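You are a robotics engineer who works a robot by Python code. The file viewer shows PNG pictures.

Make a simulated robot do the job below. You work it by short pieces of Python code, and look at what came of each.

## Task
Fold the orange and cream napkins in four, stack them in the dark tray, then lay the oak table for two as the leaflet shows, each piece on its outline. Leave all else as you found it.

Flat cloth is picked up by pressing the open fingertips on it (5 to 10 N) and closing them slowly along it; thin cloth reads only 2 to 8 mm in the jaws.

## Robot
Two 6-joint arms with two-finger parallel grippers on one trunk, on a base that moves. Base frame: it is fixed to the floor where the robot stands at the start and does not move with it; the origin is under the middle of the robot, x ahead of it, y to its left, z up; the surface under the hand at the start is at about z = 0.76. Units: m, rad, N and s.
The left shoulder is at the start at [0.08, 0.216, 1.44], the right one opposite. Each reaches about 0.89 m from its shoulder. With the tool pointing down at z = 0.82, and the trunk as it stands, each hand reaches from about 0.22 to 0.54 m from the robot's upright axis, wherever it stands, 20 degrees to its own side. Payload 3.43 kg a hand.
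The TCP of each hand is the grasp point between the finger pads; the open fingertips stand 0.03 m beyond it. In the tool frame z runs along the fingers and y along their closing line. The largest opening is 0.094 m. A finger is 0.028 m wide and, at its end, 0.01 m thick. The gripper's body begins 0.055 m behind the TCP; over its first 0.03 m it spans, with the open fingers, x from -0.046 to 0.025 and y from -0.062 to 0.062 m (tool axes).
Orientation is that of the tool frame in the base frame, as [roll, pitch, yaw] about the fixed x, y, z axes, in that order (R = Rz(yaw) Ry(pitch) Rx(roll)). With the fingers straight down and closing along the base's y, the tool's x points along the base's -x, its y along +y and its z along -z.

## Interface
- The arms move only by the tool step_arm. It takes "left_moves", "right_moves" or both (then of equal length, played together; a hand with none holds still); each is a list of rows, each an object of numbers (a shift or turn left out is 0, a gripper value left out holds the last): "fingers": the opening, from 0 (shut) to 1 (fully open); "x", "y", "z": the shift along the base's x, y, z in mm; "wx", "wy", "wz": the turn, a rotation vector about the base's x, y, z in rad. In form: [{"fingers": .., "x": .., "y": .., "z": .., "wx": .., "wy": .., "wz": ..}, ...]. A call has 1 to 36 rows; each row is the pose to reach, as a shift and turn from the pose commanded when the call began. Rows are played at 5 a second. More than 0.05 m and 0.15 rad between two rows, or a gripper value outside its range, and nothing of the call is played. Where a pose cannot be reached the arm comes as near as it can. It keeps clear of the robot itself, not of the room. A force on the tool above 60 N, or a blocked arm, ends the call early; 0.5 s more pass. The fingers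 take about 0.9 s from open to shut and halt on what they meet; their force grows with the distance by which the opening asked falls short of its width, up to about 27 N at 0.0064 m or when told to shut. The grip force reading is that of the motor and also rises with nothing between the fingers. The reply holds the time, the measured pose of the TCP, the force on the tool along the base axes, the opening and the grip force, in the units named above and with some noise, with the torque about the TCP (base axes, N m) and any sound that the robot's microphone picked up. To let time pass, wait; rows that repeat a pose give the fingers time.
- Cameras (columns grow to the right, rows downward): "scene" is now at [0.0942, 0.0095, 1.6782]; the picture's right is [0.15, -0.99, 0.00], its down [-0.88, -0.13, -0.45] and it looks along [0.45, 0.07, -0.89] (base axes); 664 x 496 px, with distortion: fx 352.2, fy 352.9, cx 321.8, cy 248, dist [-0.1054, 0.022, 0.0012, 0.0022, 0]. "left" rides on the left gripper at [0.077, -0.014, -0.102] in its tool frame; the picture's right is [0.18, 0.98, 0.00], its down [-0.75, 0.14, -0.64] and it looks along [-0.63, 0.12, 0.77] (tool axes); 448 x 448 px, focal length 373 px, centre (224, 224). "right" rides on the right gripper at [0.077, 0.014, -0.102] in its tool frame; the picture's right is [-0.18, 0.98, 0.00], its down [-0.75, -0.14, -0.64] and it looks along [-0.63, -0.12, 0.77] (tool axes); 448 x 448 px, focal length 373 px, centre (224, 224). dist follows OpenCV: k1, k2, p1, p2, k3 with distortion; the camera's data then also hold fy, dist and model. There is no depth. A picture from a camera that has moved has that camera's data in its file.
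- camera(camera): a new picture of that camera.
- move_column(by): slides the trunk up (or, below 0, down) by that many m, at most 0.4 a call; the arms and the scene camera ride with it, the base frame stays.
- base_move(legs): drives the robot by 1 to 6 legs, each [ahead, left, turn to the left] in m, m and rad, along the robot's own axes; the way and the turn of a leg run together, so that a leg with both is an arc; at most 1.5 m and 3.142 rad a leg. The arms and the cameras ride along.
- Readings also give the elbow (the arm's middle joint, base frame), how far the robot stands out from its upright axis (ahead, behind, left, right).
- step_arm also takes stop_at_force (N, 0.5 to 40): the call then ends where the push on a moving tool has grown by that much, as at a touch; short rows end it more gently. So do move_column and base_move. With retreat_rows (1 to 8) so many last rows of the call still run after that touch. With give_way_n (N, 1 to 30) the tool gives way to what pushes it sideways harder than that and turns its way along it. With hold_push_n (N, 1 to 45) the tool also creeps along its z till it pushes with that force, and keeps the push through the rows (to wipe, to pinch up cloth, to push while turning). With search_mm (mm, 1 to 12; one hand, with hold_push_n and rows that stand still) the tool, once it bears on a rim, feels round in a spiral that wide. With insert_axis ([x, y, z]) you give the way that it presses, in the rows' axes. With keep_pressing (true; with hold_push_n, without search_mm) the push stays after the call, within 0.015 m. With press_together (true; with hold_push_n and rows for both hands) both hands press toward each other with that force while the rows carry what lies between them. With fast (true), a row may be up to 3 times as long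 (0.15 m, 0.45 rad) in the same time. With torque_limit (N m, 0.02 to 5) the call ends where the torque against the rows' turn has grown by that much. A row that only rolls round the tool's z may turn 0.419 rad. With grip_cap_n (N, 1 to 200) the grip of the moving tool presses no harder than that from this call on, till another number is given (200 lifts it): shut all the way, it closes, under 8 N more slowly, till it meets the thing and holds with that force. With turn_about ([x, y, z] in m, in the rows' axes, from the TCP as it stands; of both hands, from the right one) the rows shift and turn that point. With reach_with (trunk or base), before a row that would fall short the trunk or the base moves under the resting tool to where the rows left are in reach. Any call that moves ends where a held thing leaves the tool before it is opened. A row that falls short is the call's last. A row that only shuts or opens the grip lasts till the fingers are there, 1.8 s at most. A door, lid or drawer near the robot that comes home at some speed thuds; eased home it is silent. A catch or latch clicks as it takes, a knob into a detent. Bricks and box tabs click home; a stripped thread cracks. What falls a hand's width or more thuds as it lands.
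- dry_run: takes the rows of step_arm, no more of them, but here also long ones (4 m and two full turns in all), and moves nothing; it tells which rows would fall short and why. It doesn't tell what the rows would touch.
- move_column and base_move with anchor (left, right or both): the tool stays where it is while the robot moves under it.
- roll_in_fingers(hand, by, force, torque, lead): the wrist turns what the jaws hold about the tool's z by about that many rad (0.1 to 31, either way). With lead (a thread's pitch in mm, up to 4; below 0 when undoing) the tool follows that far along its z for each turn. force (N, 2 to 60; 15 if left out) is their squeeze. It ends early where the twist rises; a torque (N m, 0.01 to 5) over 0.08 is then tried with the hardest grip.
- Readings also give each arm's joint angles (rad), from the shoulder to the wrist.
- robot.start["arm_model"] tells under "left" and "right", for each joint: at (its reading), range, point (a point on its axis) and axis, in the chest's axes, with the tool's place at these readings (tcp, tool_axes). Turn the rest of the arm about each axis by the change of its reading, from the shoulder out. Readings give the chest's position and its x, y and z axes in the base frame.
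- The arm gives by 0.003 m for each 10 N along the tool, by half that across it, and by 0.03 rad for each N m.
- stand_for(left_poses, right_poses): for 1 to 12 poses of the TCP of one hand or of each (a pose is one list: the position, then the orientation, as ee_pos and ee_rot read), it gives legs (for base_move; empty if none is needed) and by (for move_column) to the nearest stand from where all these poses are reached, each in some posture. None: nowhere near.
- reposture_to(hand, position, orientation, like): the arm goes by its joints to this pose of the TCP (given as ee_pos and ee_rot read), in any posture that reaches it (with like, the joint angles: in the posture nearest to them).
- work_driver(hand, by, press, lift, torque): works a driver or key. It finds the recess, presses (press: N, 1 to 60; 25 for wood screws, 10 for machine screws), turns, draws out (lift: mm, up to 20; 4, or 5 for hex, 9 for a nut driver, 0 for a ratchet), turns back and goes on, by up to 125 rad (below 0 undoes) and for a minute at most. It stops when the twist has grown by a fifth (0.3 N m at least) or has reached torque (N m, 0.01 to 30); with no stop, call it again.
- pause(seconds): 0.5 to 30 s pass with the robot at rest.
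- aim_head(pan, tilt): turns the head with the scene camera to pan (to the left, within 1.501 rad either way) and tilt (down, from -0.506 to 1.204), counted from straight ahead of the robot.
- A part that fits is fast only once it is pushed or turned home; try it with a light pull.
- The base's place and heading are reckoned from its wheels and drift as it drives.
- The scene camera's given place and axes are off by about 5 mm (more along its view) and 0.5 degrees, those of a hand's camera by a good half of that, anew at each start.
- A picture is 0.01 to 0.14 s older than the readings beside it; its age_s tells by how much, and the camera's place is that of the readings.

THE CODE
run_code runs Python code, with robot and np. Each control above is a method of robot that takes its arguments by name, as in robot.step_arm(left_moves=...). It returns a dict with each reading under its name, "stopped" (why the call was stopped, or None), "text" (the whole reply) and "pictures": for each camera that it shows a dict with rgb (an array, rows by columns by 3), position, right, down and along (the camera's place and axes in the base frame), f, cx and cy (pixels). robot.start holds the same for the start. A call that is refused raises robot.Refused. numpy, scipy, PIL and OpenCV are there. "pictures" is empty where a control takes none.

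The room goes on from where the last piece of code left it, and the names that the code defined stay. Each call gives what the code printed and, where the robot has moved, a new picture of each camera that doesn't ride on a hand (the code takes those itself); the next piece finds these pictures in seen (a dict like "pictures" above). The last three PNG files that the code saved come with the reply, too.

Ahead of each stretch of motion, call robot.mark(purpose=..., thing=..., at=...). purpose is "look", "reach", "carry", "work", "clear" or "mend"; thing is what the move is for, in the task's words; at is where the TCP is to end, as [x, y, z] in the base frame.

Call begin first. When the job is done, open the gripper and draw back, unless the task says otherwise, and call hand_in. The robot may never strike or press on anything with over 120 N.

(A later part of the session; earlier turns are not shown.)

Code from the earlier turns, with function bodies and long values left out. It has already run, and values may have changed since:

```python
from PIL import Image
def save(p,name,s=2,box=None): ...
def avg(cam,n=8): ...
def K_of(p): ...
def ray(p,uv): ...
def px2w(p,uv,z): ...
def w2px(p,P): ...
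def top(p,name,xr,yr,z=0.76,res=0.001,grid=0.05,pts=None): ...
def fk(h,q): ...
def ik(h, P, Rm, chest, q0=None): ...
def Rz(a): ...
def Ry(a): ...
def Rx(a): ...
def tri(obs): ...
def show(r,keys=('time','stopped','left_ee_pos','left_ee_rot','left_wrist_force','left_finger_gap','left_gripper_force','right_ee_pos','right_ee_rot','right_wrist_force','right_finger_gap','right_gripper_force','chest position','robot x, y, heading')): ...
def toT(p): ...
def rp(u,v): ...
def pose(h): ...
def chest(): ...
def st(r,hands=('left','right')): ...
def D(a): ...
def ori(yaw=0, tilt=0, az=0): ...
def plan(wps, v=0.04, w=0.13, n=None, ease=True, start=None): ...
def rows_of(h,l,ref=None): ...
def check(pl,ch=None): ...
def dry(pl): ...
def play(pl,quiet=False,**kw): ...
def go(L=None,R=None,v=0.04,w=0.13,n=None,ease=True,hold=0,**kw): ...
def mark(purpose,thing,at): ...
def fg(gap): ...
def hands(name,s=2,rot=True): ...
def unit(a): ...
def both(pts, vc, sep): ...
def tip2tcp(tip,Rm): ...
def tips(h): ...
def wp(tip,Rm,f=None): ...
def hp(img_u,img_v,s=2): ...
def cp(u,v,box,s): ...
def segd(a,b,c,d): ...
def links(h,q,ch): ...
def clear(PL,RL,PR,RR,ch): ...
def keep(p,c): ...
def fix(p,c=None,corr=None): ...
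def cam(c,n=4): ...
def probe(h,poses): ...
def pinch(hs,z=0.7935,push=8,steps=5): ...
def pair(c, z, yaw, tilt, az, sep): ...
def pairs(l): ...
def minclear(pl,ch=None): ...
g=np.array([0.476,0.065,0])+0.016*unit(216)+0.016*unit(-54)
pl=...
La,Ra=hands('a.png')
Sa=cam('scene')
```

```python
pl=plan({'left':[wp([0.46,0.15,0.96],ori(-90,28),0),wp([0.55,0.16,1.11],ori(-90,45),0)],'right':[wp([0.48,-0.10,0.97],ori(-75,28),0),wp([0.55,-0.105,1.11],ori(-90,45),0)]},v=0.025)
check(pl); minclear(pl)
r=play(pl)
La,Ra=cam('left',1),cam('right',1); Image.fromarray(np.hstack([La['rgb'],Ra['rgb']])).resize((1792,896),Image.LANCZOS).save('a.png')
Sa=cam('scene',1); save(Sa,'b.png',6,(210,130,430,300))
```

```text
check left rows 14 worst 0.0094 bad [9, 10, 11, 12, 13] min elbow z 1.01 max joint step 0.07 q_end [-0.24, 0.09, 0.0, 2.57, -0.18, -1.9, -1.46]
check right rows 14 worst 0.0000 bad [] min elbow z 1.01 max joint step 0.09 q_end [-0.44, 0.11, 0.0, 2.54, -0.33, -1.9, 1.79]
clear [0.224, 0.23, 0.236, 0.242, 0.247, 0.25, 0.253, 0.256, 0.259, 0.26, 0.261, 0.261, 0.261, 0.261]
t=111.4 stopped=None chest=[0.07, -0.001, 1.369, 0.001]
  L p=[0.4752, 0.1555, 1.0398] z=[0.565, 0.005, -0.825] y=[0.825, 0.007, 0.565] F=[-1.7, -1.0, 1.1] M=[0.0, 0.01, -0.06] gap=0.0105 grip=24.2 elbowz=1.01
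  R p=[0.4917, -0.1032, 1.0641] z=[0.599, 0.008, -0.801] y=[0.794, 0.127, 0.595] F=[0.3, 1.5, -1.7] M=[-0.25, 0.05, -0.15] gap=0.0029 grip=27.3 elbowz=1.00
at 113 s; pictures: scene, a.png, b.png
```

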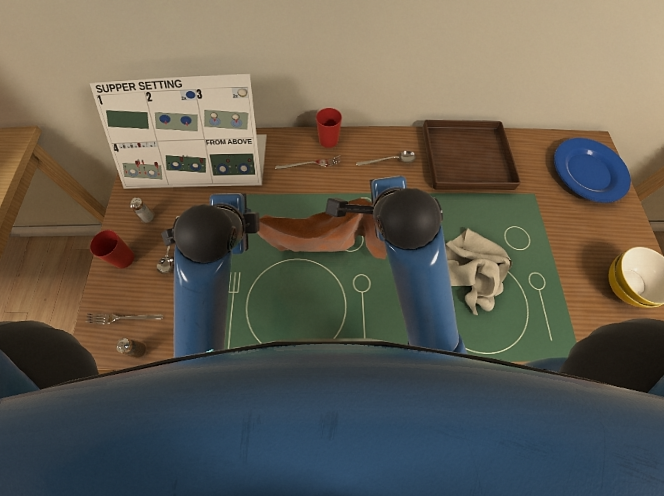

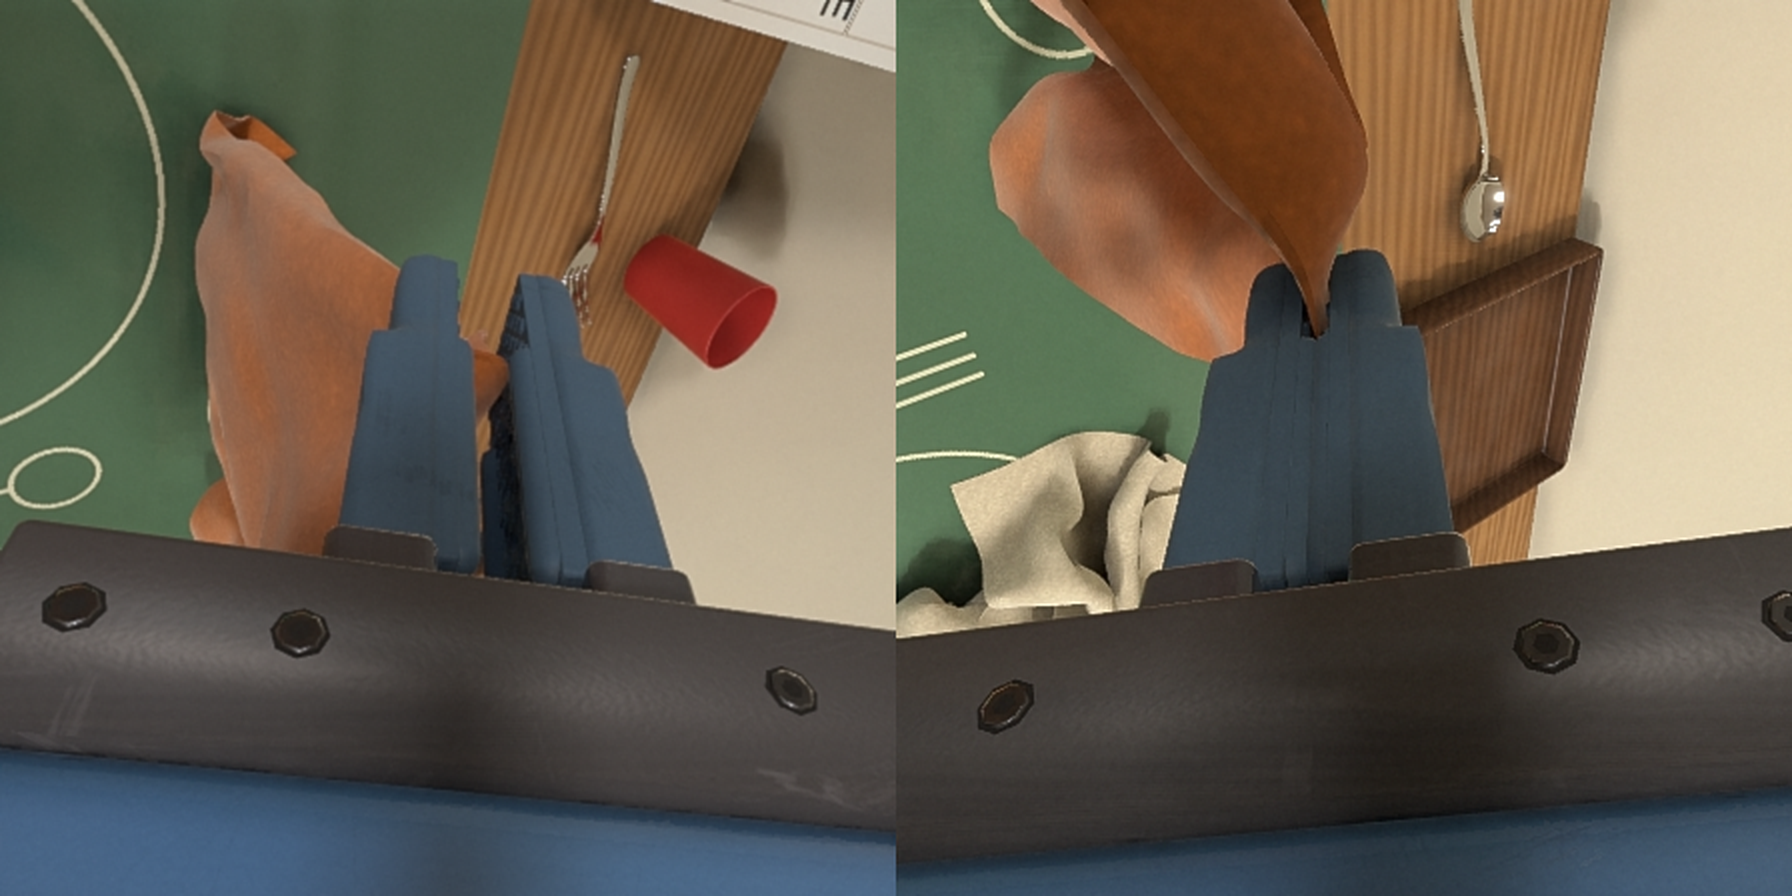

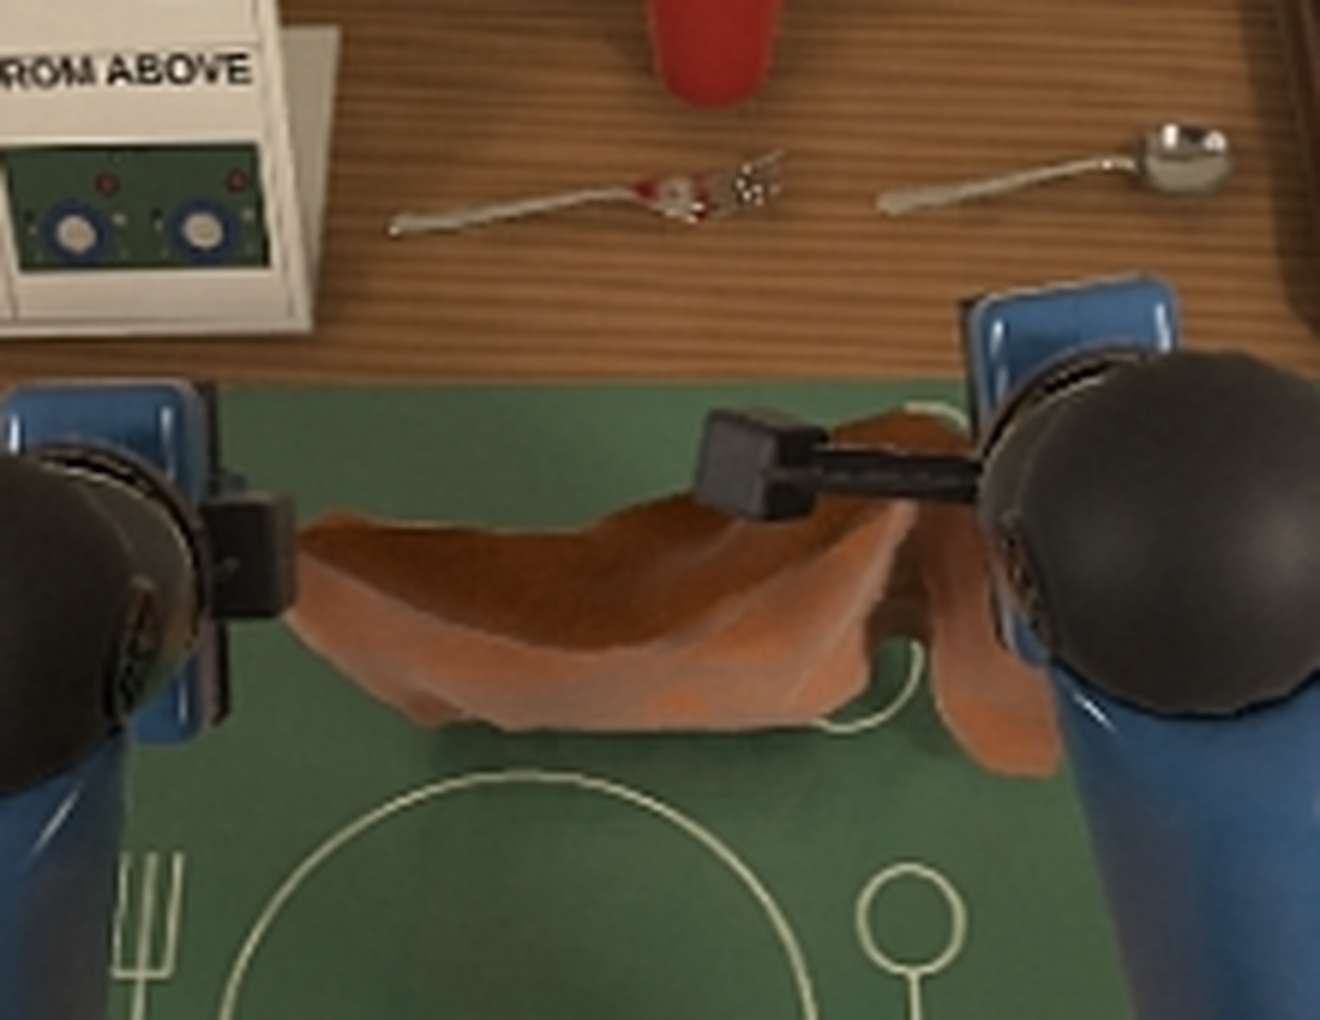

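```python
def safe(pl,**kw):
    t=robot.dry_run(**{h+'_moves':rows_of(h,l[:36]) for h,l in pl.items()})['text']
    if 'every row is in reach' not in t: print('NOT PLAYED:',t); check(pl); return None
    return play(pl,**kw)
def snap(name='a.png'):
    a,b=cam('left',1),cam('right',1); Image.fromarray(np.hstack([a['rgb'],b['rgb']])).resize((1792,896),Image.LANCZOS).save(name); return a,b
pl=plan({'left':[wp([0.64,0.175,1.115],ori(-90,45),0)],'right':[wp([0.64,-0.12,1.075],ori(-90,45),0)]},v=0.02)
r=safe(pl)
La,Ra=snap()
Sa=cam('scene',1); save(Sa,'b.png',6,(210,100,430,270))
```

```text
t=116.1 stopped=None chest=[0.07, -0.001, 1.369, 0.001]
  L p=[0.6189, 0.1749, 1.1368] z=[0.709, -0.005, -0.706] y=[0.706, -0.002, 0.709] F=[-1.6, -0.5, 0.2] M=[-0.04, 0.03, 0.03] gap=0.0105 grip=25.0 elbowz=1.03
  R p=[0.6183, -0.1198, 1.0957] z=[0.709, -0.002, -0.705] y=[0.705, -0.002, 0.709] F=[0.9, 2.4, -0.3] M=[-0.17, 0.3, -0.22] gap=0.0029 grip=27.2 elbowz=1.02
at 117 s; pictures: scene, a.png, b.png
```

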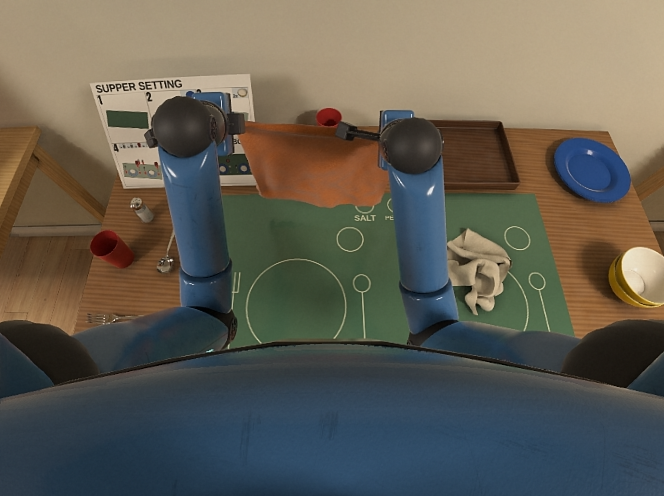

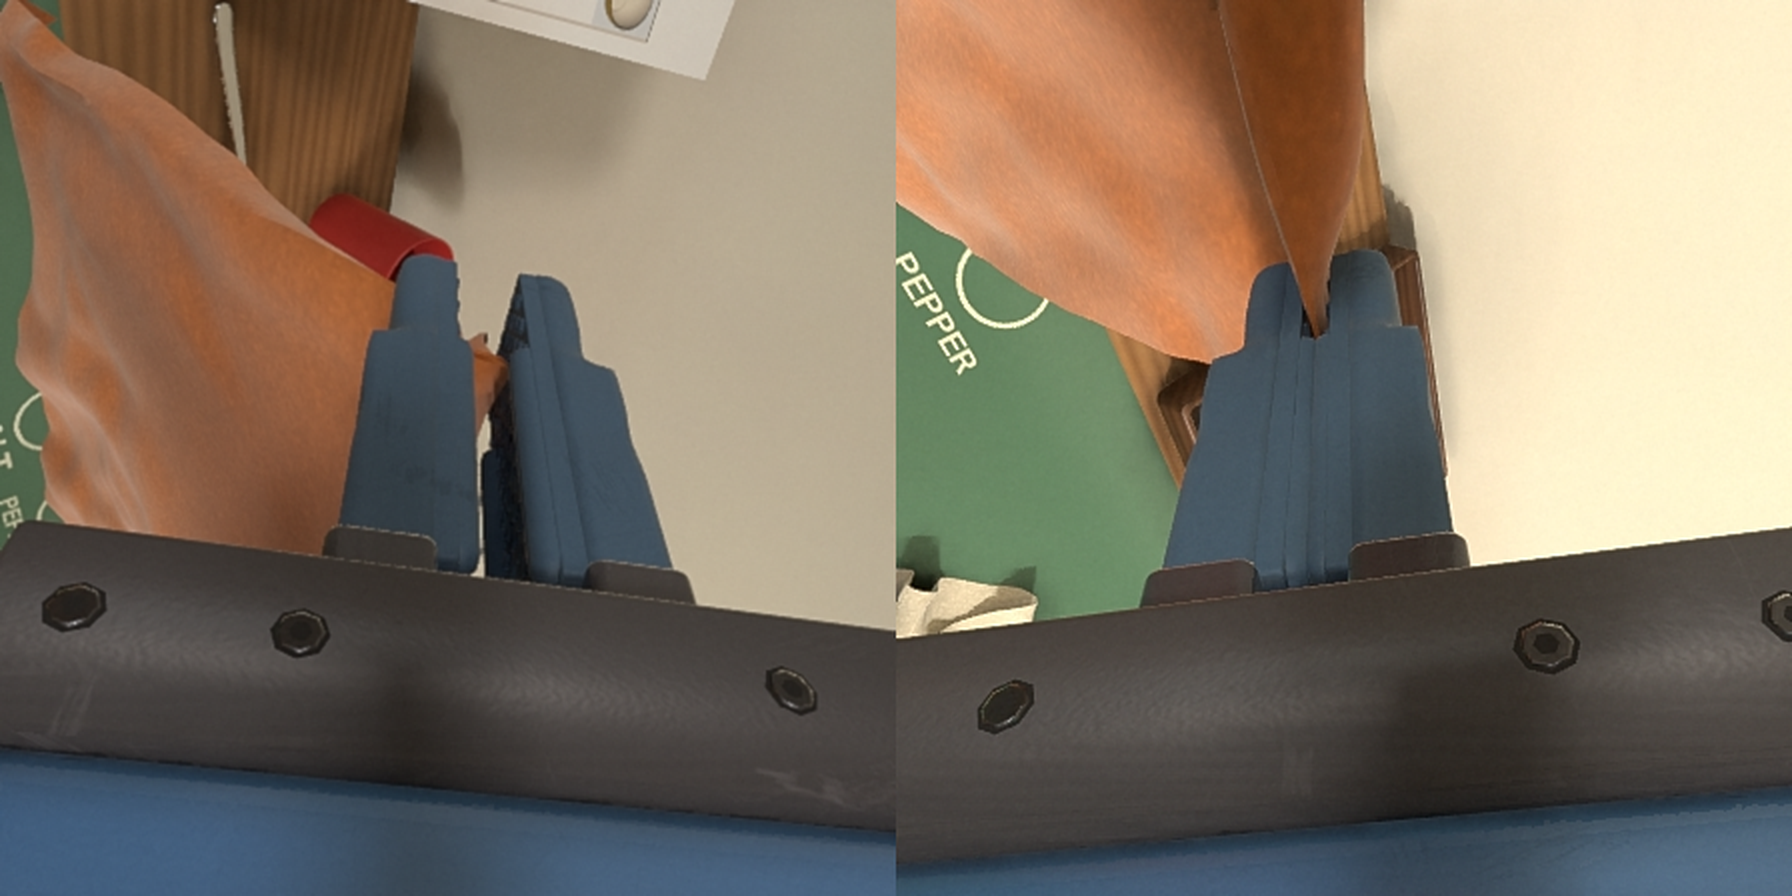

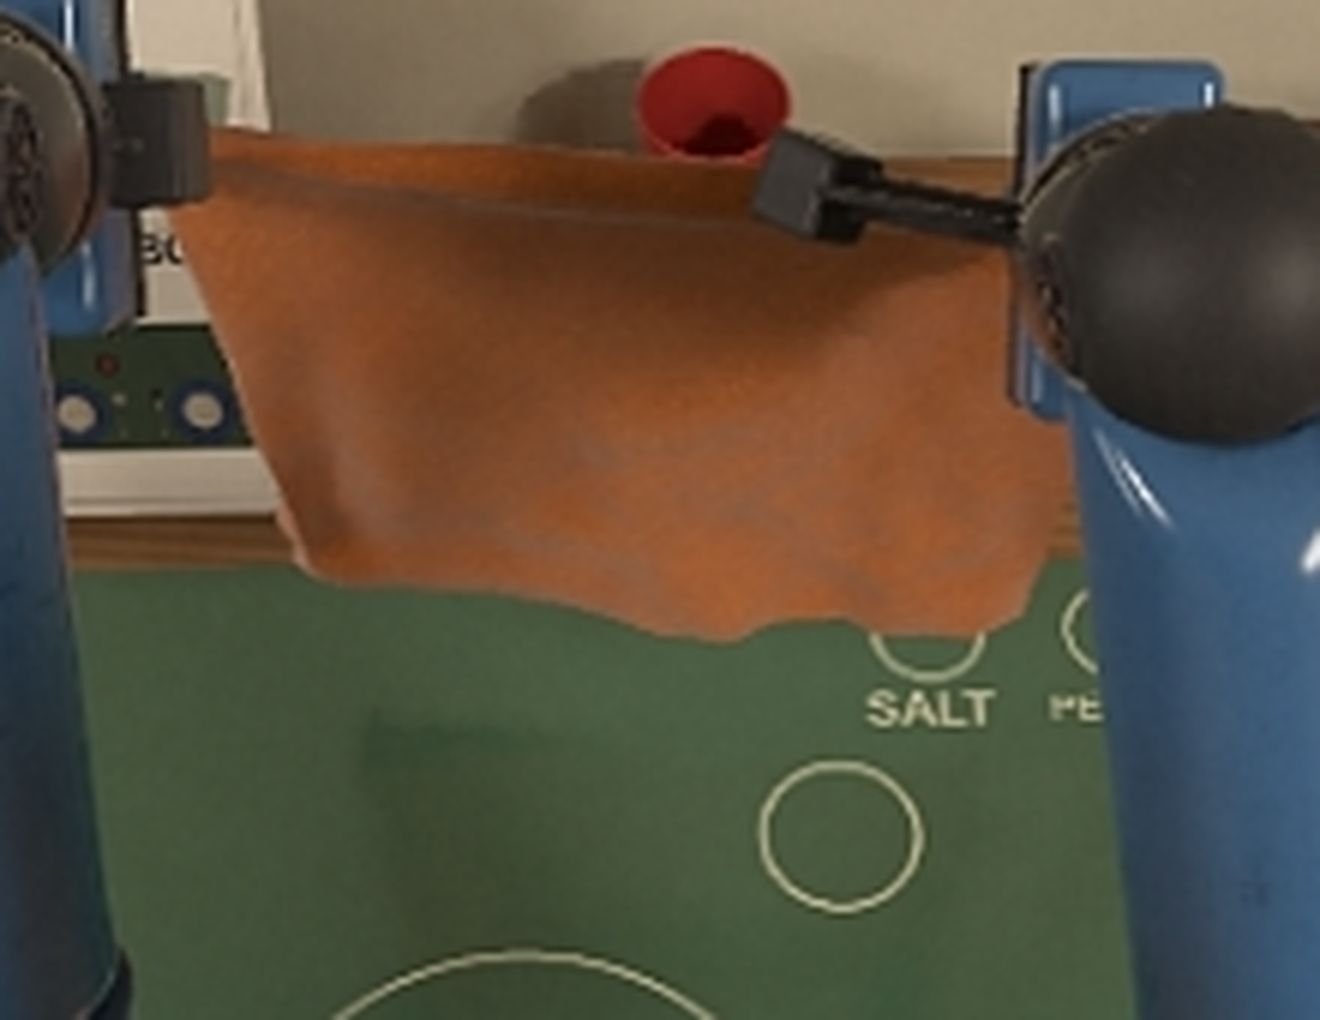

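```python
path=[(0.66,1.075,42),(0.62,1.01,38),(0.53,0.915,28),(0.43,0.825,16),(0.345,0.778,8)]
dz=[-0.035,-0.03,-0.02,-0.008,0]; du=[0,0.005,0.012,0.018,0.02]
pl=plan({'left':[wp([u,0.20,z],ori(-90,t),0) for u,z,t in path],'right':[wp([u+a,-0.097,z+b],ori(-90,t),0) for (u,z,t),a,b in zip(path,du,dz)]},v=0.022)
mark('mend','orange napkin, lay it flat',pl['left'][-1][0])
r=safe(pl)
La,Ra=hands('a.png'); Sa=cam('scene'); top(Sa,'b.png',(0.28,0.75),(-0.2,0.3),z=0.762,res=0.0005)
```

```text
t=122.6 stopped=None chest=[0.07, -0.001, 1.369, 0.001]
  L p=[0.3407, 0.2003, 0.8074] z=[0.136, 0.004, -0.991] y=[0.991, 0.001, 0.136] F=[0.3, -1.8, 2.0] M=[-0.02, 0.11, 0.01] gap=0.0105 grip=25.0 elbowz=1.04
  R p=[0.3614, -0.0968, 0.808] z=[0.137, 0.007, -0.991] y=[0.991, -0.004, 0.137] F=[1.4, 1.9, -0.8] M=[0.05, 0.24, 0.16] gap=0.0029 grip=26.9 elbowz=1.02
at 123 s; pictures: scene, a.png, b.png
```

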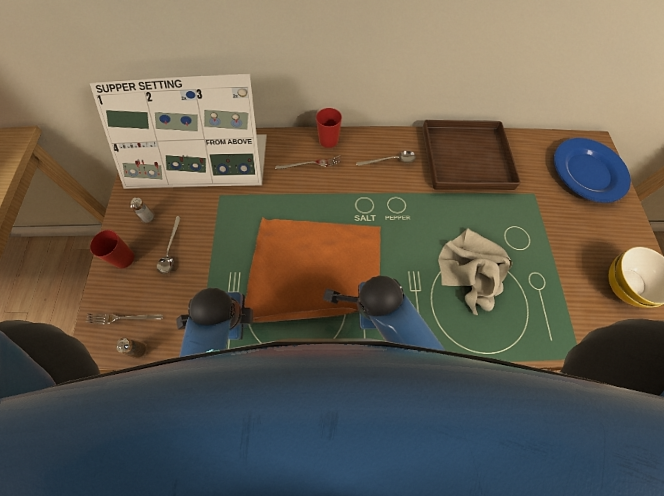

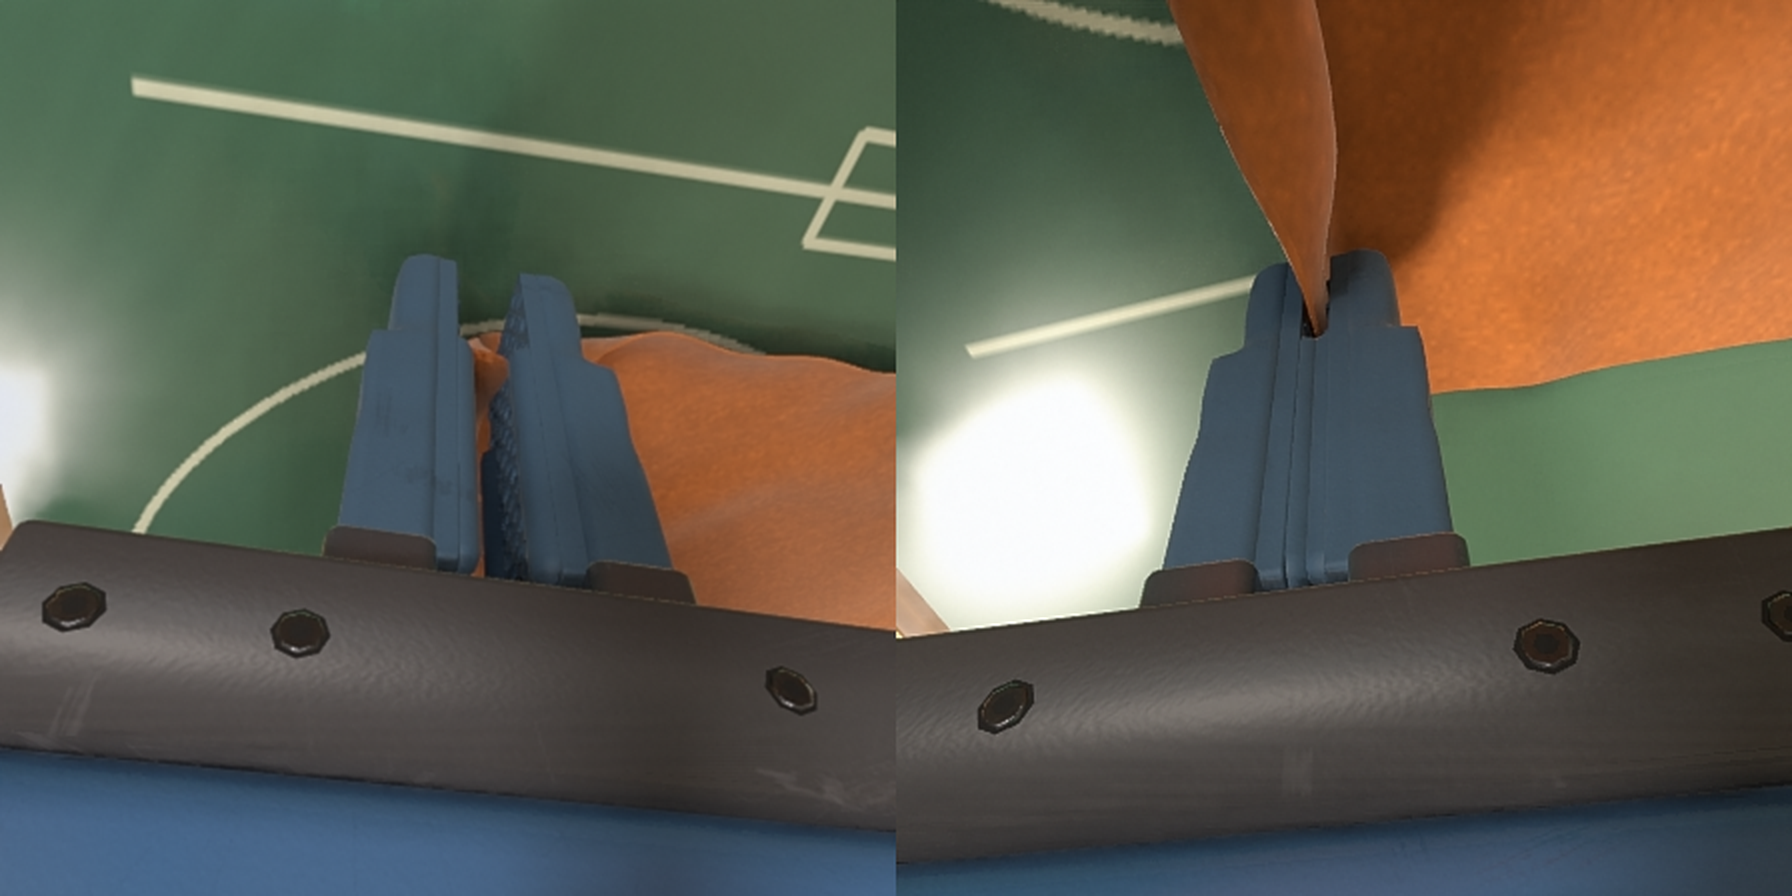

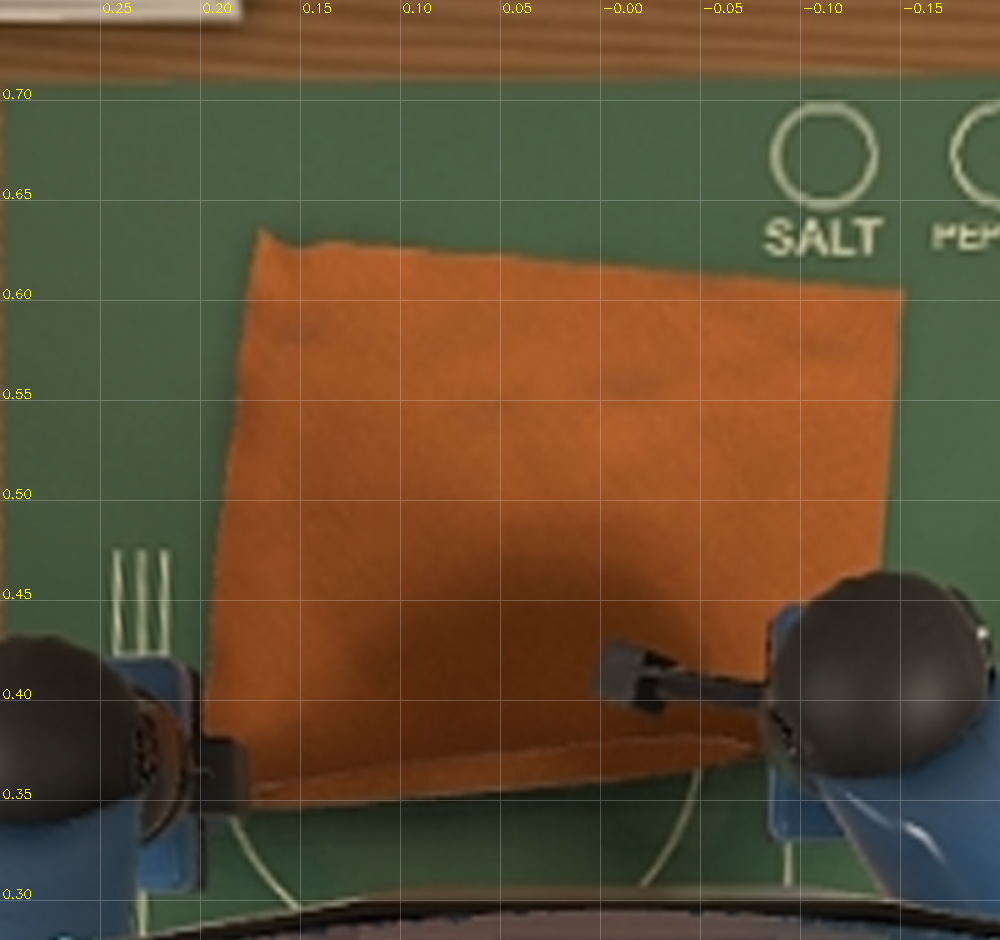

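```python
mark('clear','orange napkin',[0.34,0.2,0.87])
pl=plan({'left':[wp([0.338,0.20,0.776],ori(-90,8),fg(0.03)),wp([0.33,0.205,0.785],ori(-90,8),fg(0.05)),wp([0.345,0.205,0.84],ori(-90,6),fg(0.05))],
 'right':[wp([0.358,-0.097,0.776],ori(-90,8),fg(0.03)),wp([0.35,-0.10,0.785],ori(-90,8),fg(0.05)),wp([0.36,-0.10,0.84],ori(-90,6),fg(0.05))]},v=0.009)
r=safe(pl)
La,Ra=hands('a.png'); Sa=cam('scene'); top(Sa,'b.png',(0.26,0.7),(-0.2,0.3),z=0.762,res=0.0005)
```

```text
t=124.9 stopped=None chest=[0.07, -0.001, 1.369, 0.001]
  L p=[0.3415, 0.2051, 0.8701] z=[0.108, -0.004, -0.994] y=[0.994, -0.0, 0.108] F=[-1.6, 0.3, 0.1] M=[-0.18, -0.14, -0.04] gap=0.0495 grip=0.1 elbowz=1.04
  R p=[0.3568, -0.1002, 0.8697] z=[0.106, -0.003, -0.994] y=[0.994, 0.002, 0.106] F=[0.0, 1.3, -1.7] M=[-0.07, 0.06, 0.02] gap=0.0495 grip=0.0 elbowz=1.02
at 125 s; pictures: scene, a.png, b.png
```

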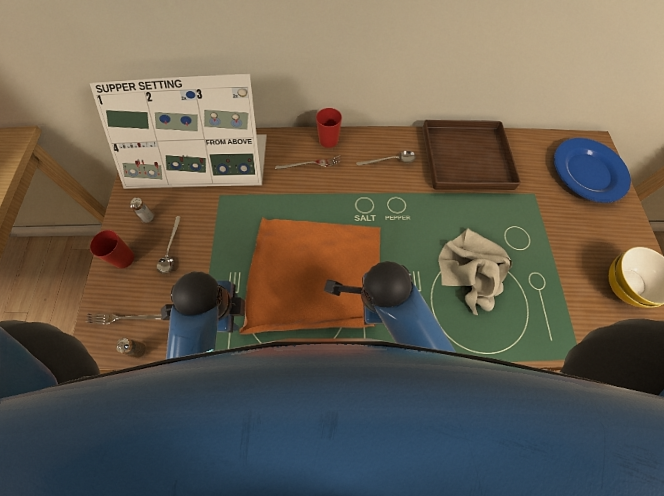

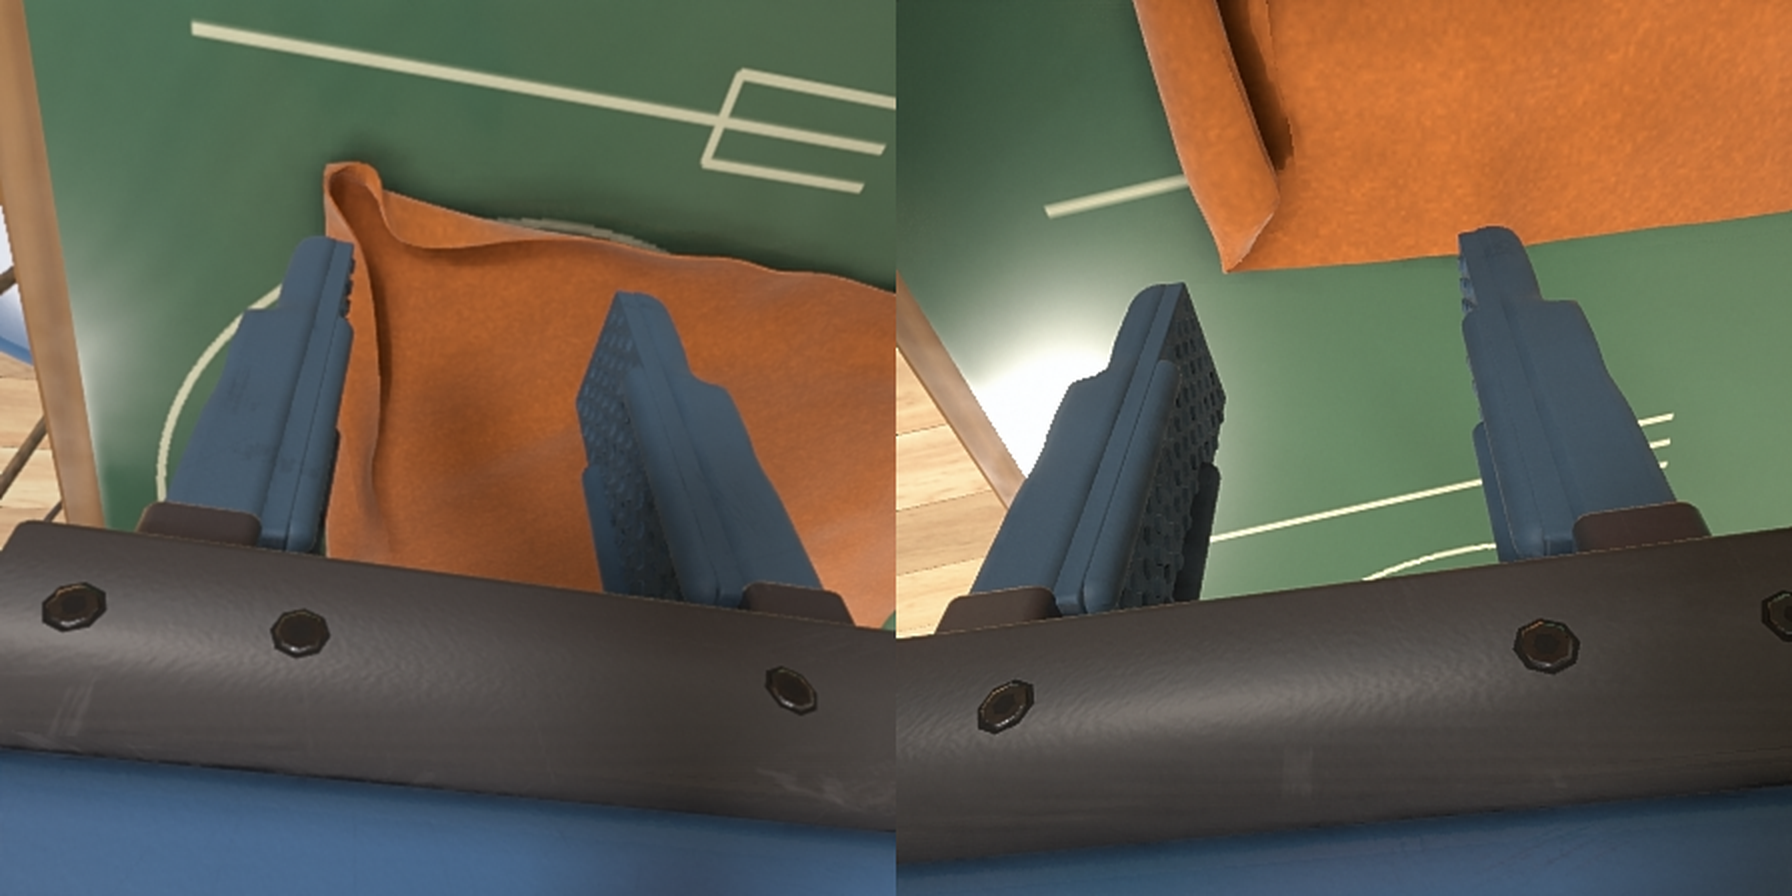

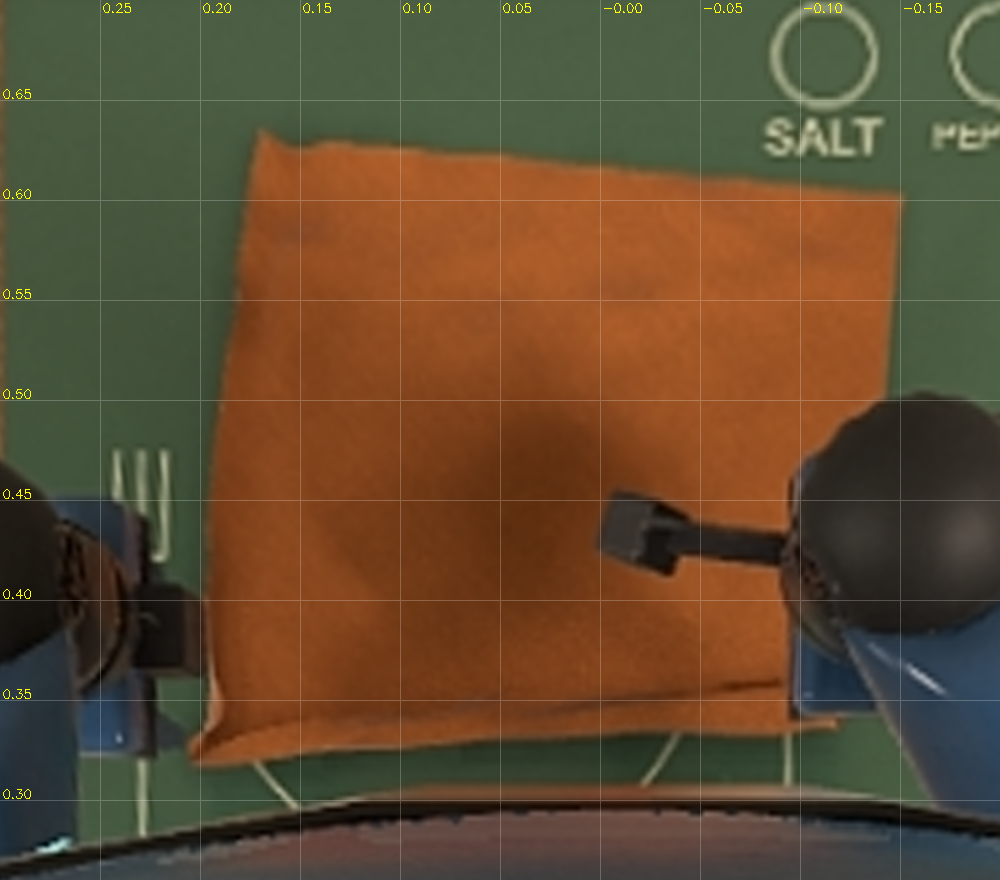

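```python
def corner_grip(c,a_close,a_side,inn=0.011,side=0.018): return np.array([c[0],c[1],0])+inn*unit(a_close)+side*unit(a_side)
gL=corner_grip((0.629,0.171),175.5,-94.5); gR=corner_grip((0.603,-0.151),175.5,85.5)
pl=plan({'left':[(gL+[0,0,0.84],ori(-94.5),fg(0.044))],'right':[(gR+[0,0,0.84],ori(85.5),fg(0.044))]},v=0.03,w=0.14)
mark('reach','orange napkin, far corners',gL+[0,0,0.793])
r=safe(pl)
La,Ra=hands('a.png')
def two(La,Ra,cl,cr,name='b.png',z=0.762,h=0.08,pts=None):
    a=top(La,None,(cl[0]-h,cl[0]+h),(cl[1]-h,cl[1]+h),z=z,res=h/350,grid=0.02,pts=pts); b=top(Ra,None,(cr[0]-h,cr[0]+h),(cr[1]-h,cr[1]+h),z=z,res=h/350,grid=0.02,pts=pts)
    n=min(len(a),len(b)); Image.fromarray(np.hstack([a[:n],b[:n]])).save(name)
two(La,Ra,gL,gR,pts=[gL,gR])
```

```text
t=130.0 stopped=None chest=[0.07, -0.001, 1.369, 0.001]
  L p=[0.6169, 0.1541, 0.8397] z=[0.001, -0.004, -1.0] y=[0.997, -0.08, 0.002] F=[-1.3, 0.4, 0.3] M=[-0.26, -0.07, -0.22] gap=0.0435 grip=0.1 elbowz=1.04
  R p=[0.5937, -0.1322, 0.8399] z=[0.001, 0.002, -1.0] y=[-0.997, 0.076, -0.0] F=[0.6, 0.5, -1.8] M=[-0.01, 0.27, -0.04] gap=0.0435 grip=0.1 elbowz=1.03
at 130 s; pictures: scene, a.png, b.png
```

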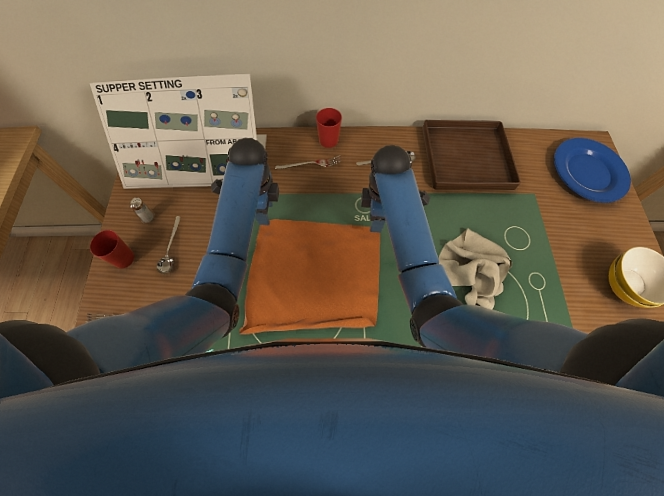

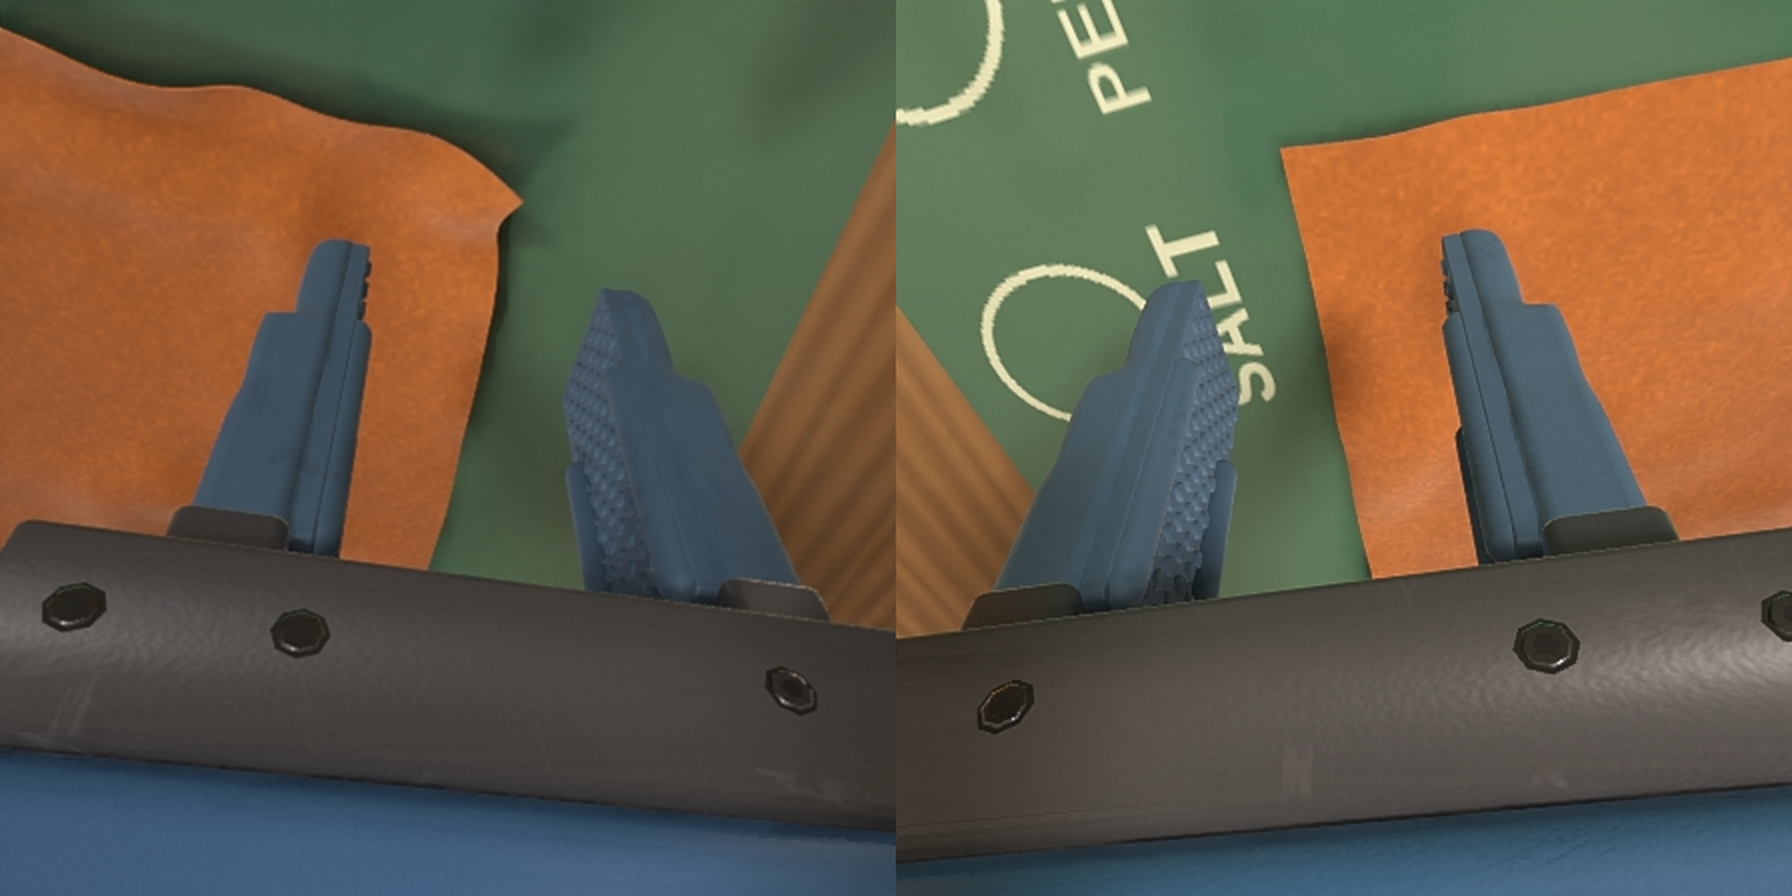

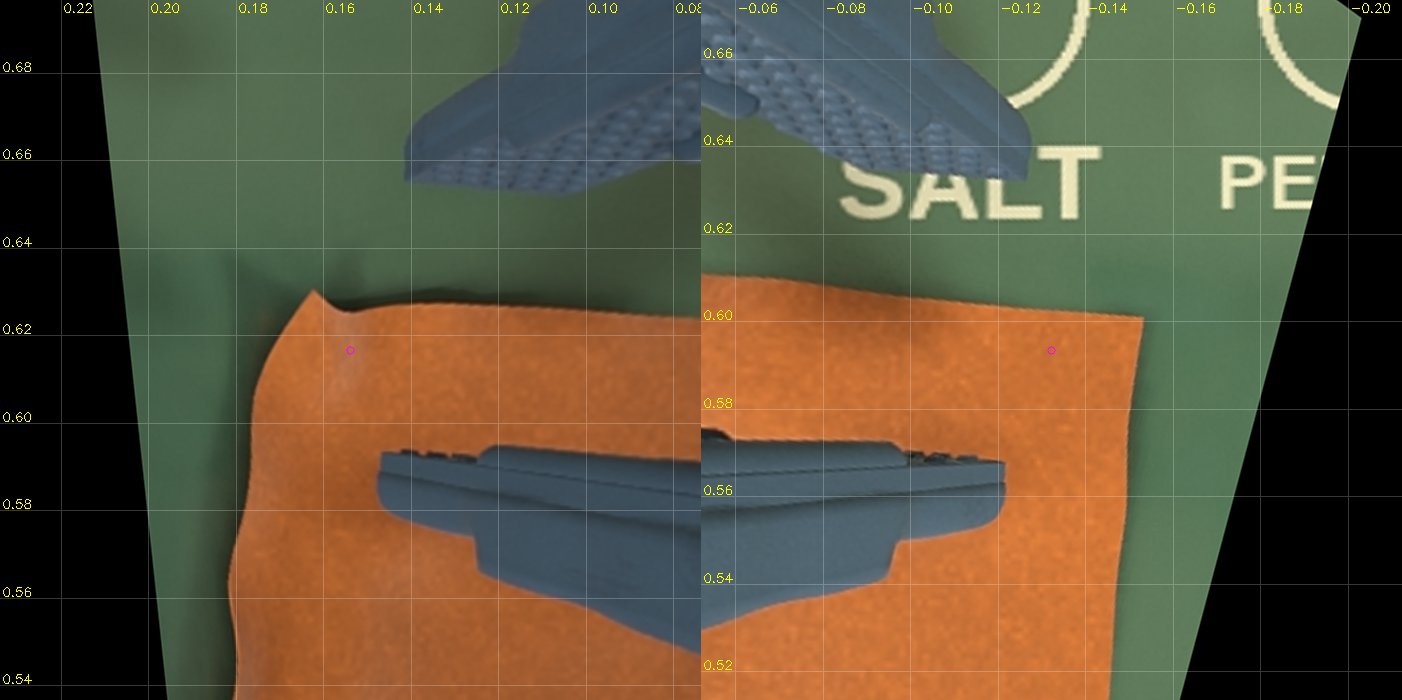

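```python
gL=np.array([0.617,0.157,0]); gR=np.array([0.592,-0.133,0])
r=go(L=[(gL+[0,0,0.797],ori(-94.5,0.7,175.5))],R=[(gR+[0,0,0.797],ori(85.5,0.7,175.5))],v=0.018,quiet=True)
mark('work','orange napkin, pinch the far corners',gL+[0,0,0.792])
r=pinch(['left','right'],z=0.7925,push=8,steps=3)
La,Ra=hands('a.png')
```

```text
t=139.5 stopped=None chest=[0.068, -0.001, 1.369, 0.001]
  L p=[0.6174, 0.1564, 0.7911] z=[-0.01, 0.006, -1.0] y=[0.997, -0.08, -0.011] F=[0.1, 0.1, 7.7] M=[-0.03, 0.09, -0.05] gap=0.0048 grip=5.9 elbowz=1.04
  R p=[0.5918, -0.1326, 0.7914] z=[-0.011, -0.003, -1.0] y=[-0.997, 0.078, 0.011] F=[-0.2, -0.7, 9.3] M=[0.01, 0.44, 0.0] gap=0.0053 grip=3.0 elbowz=1.03
at 140 s; pictures: scene, a.png
```

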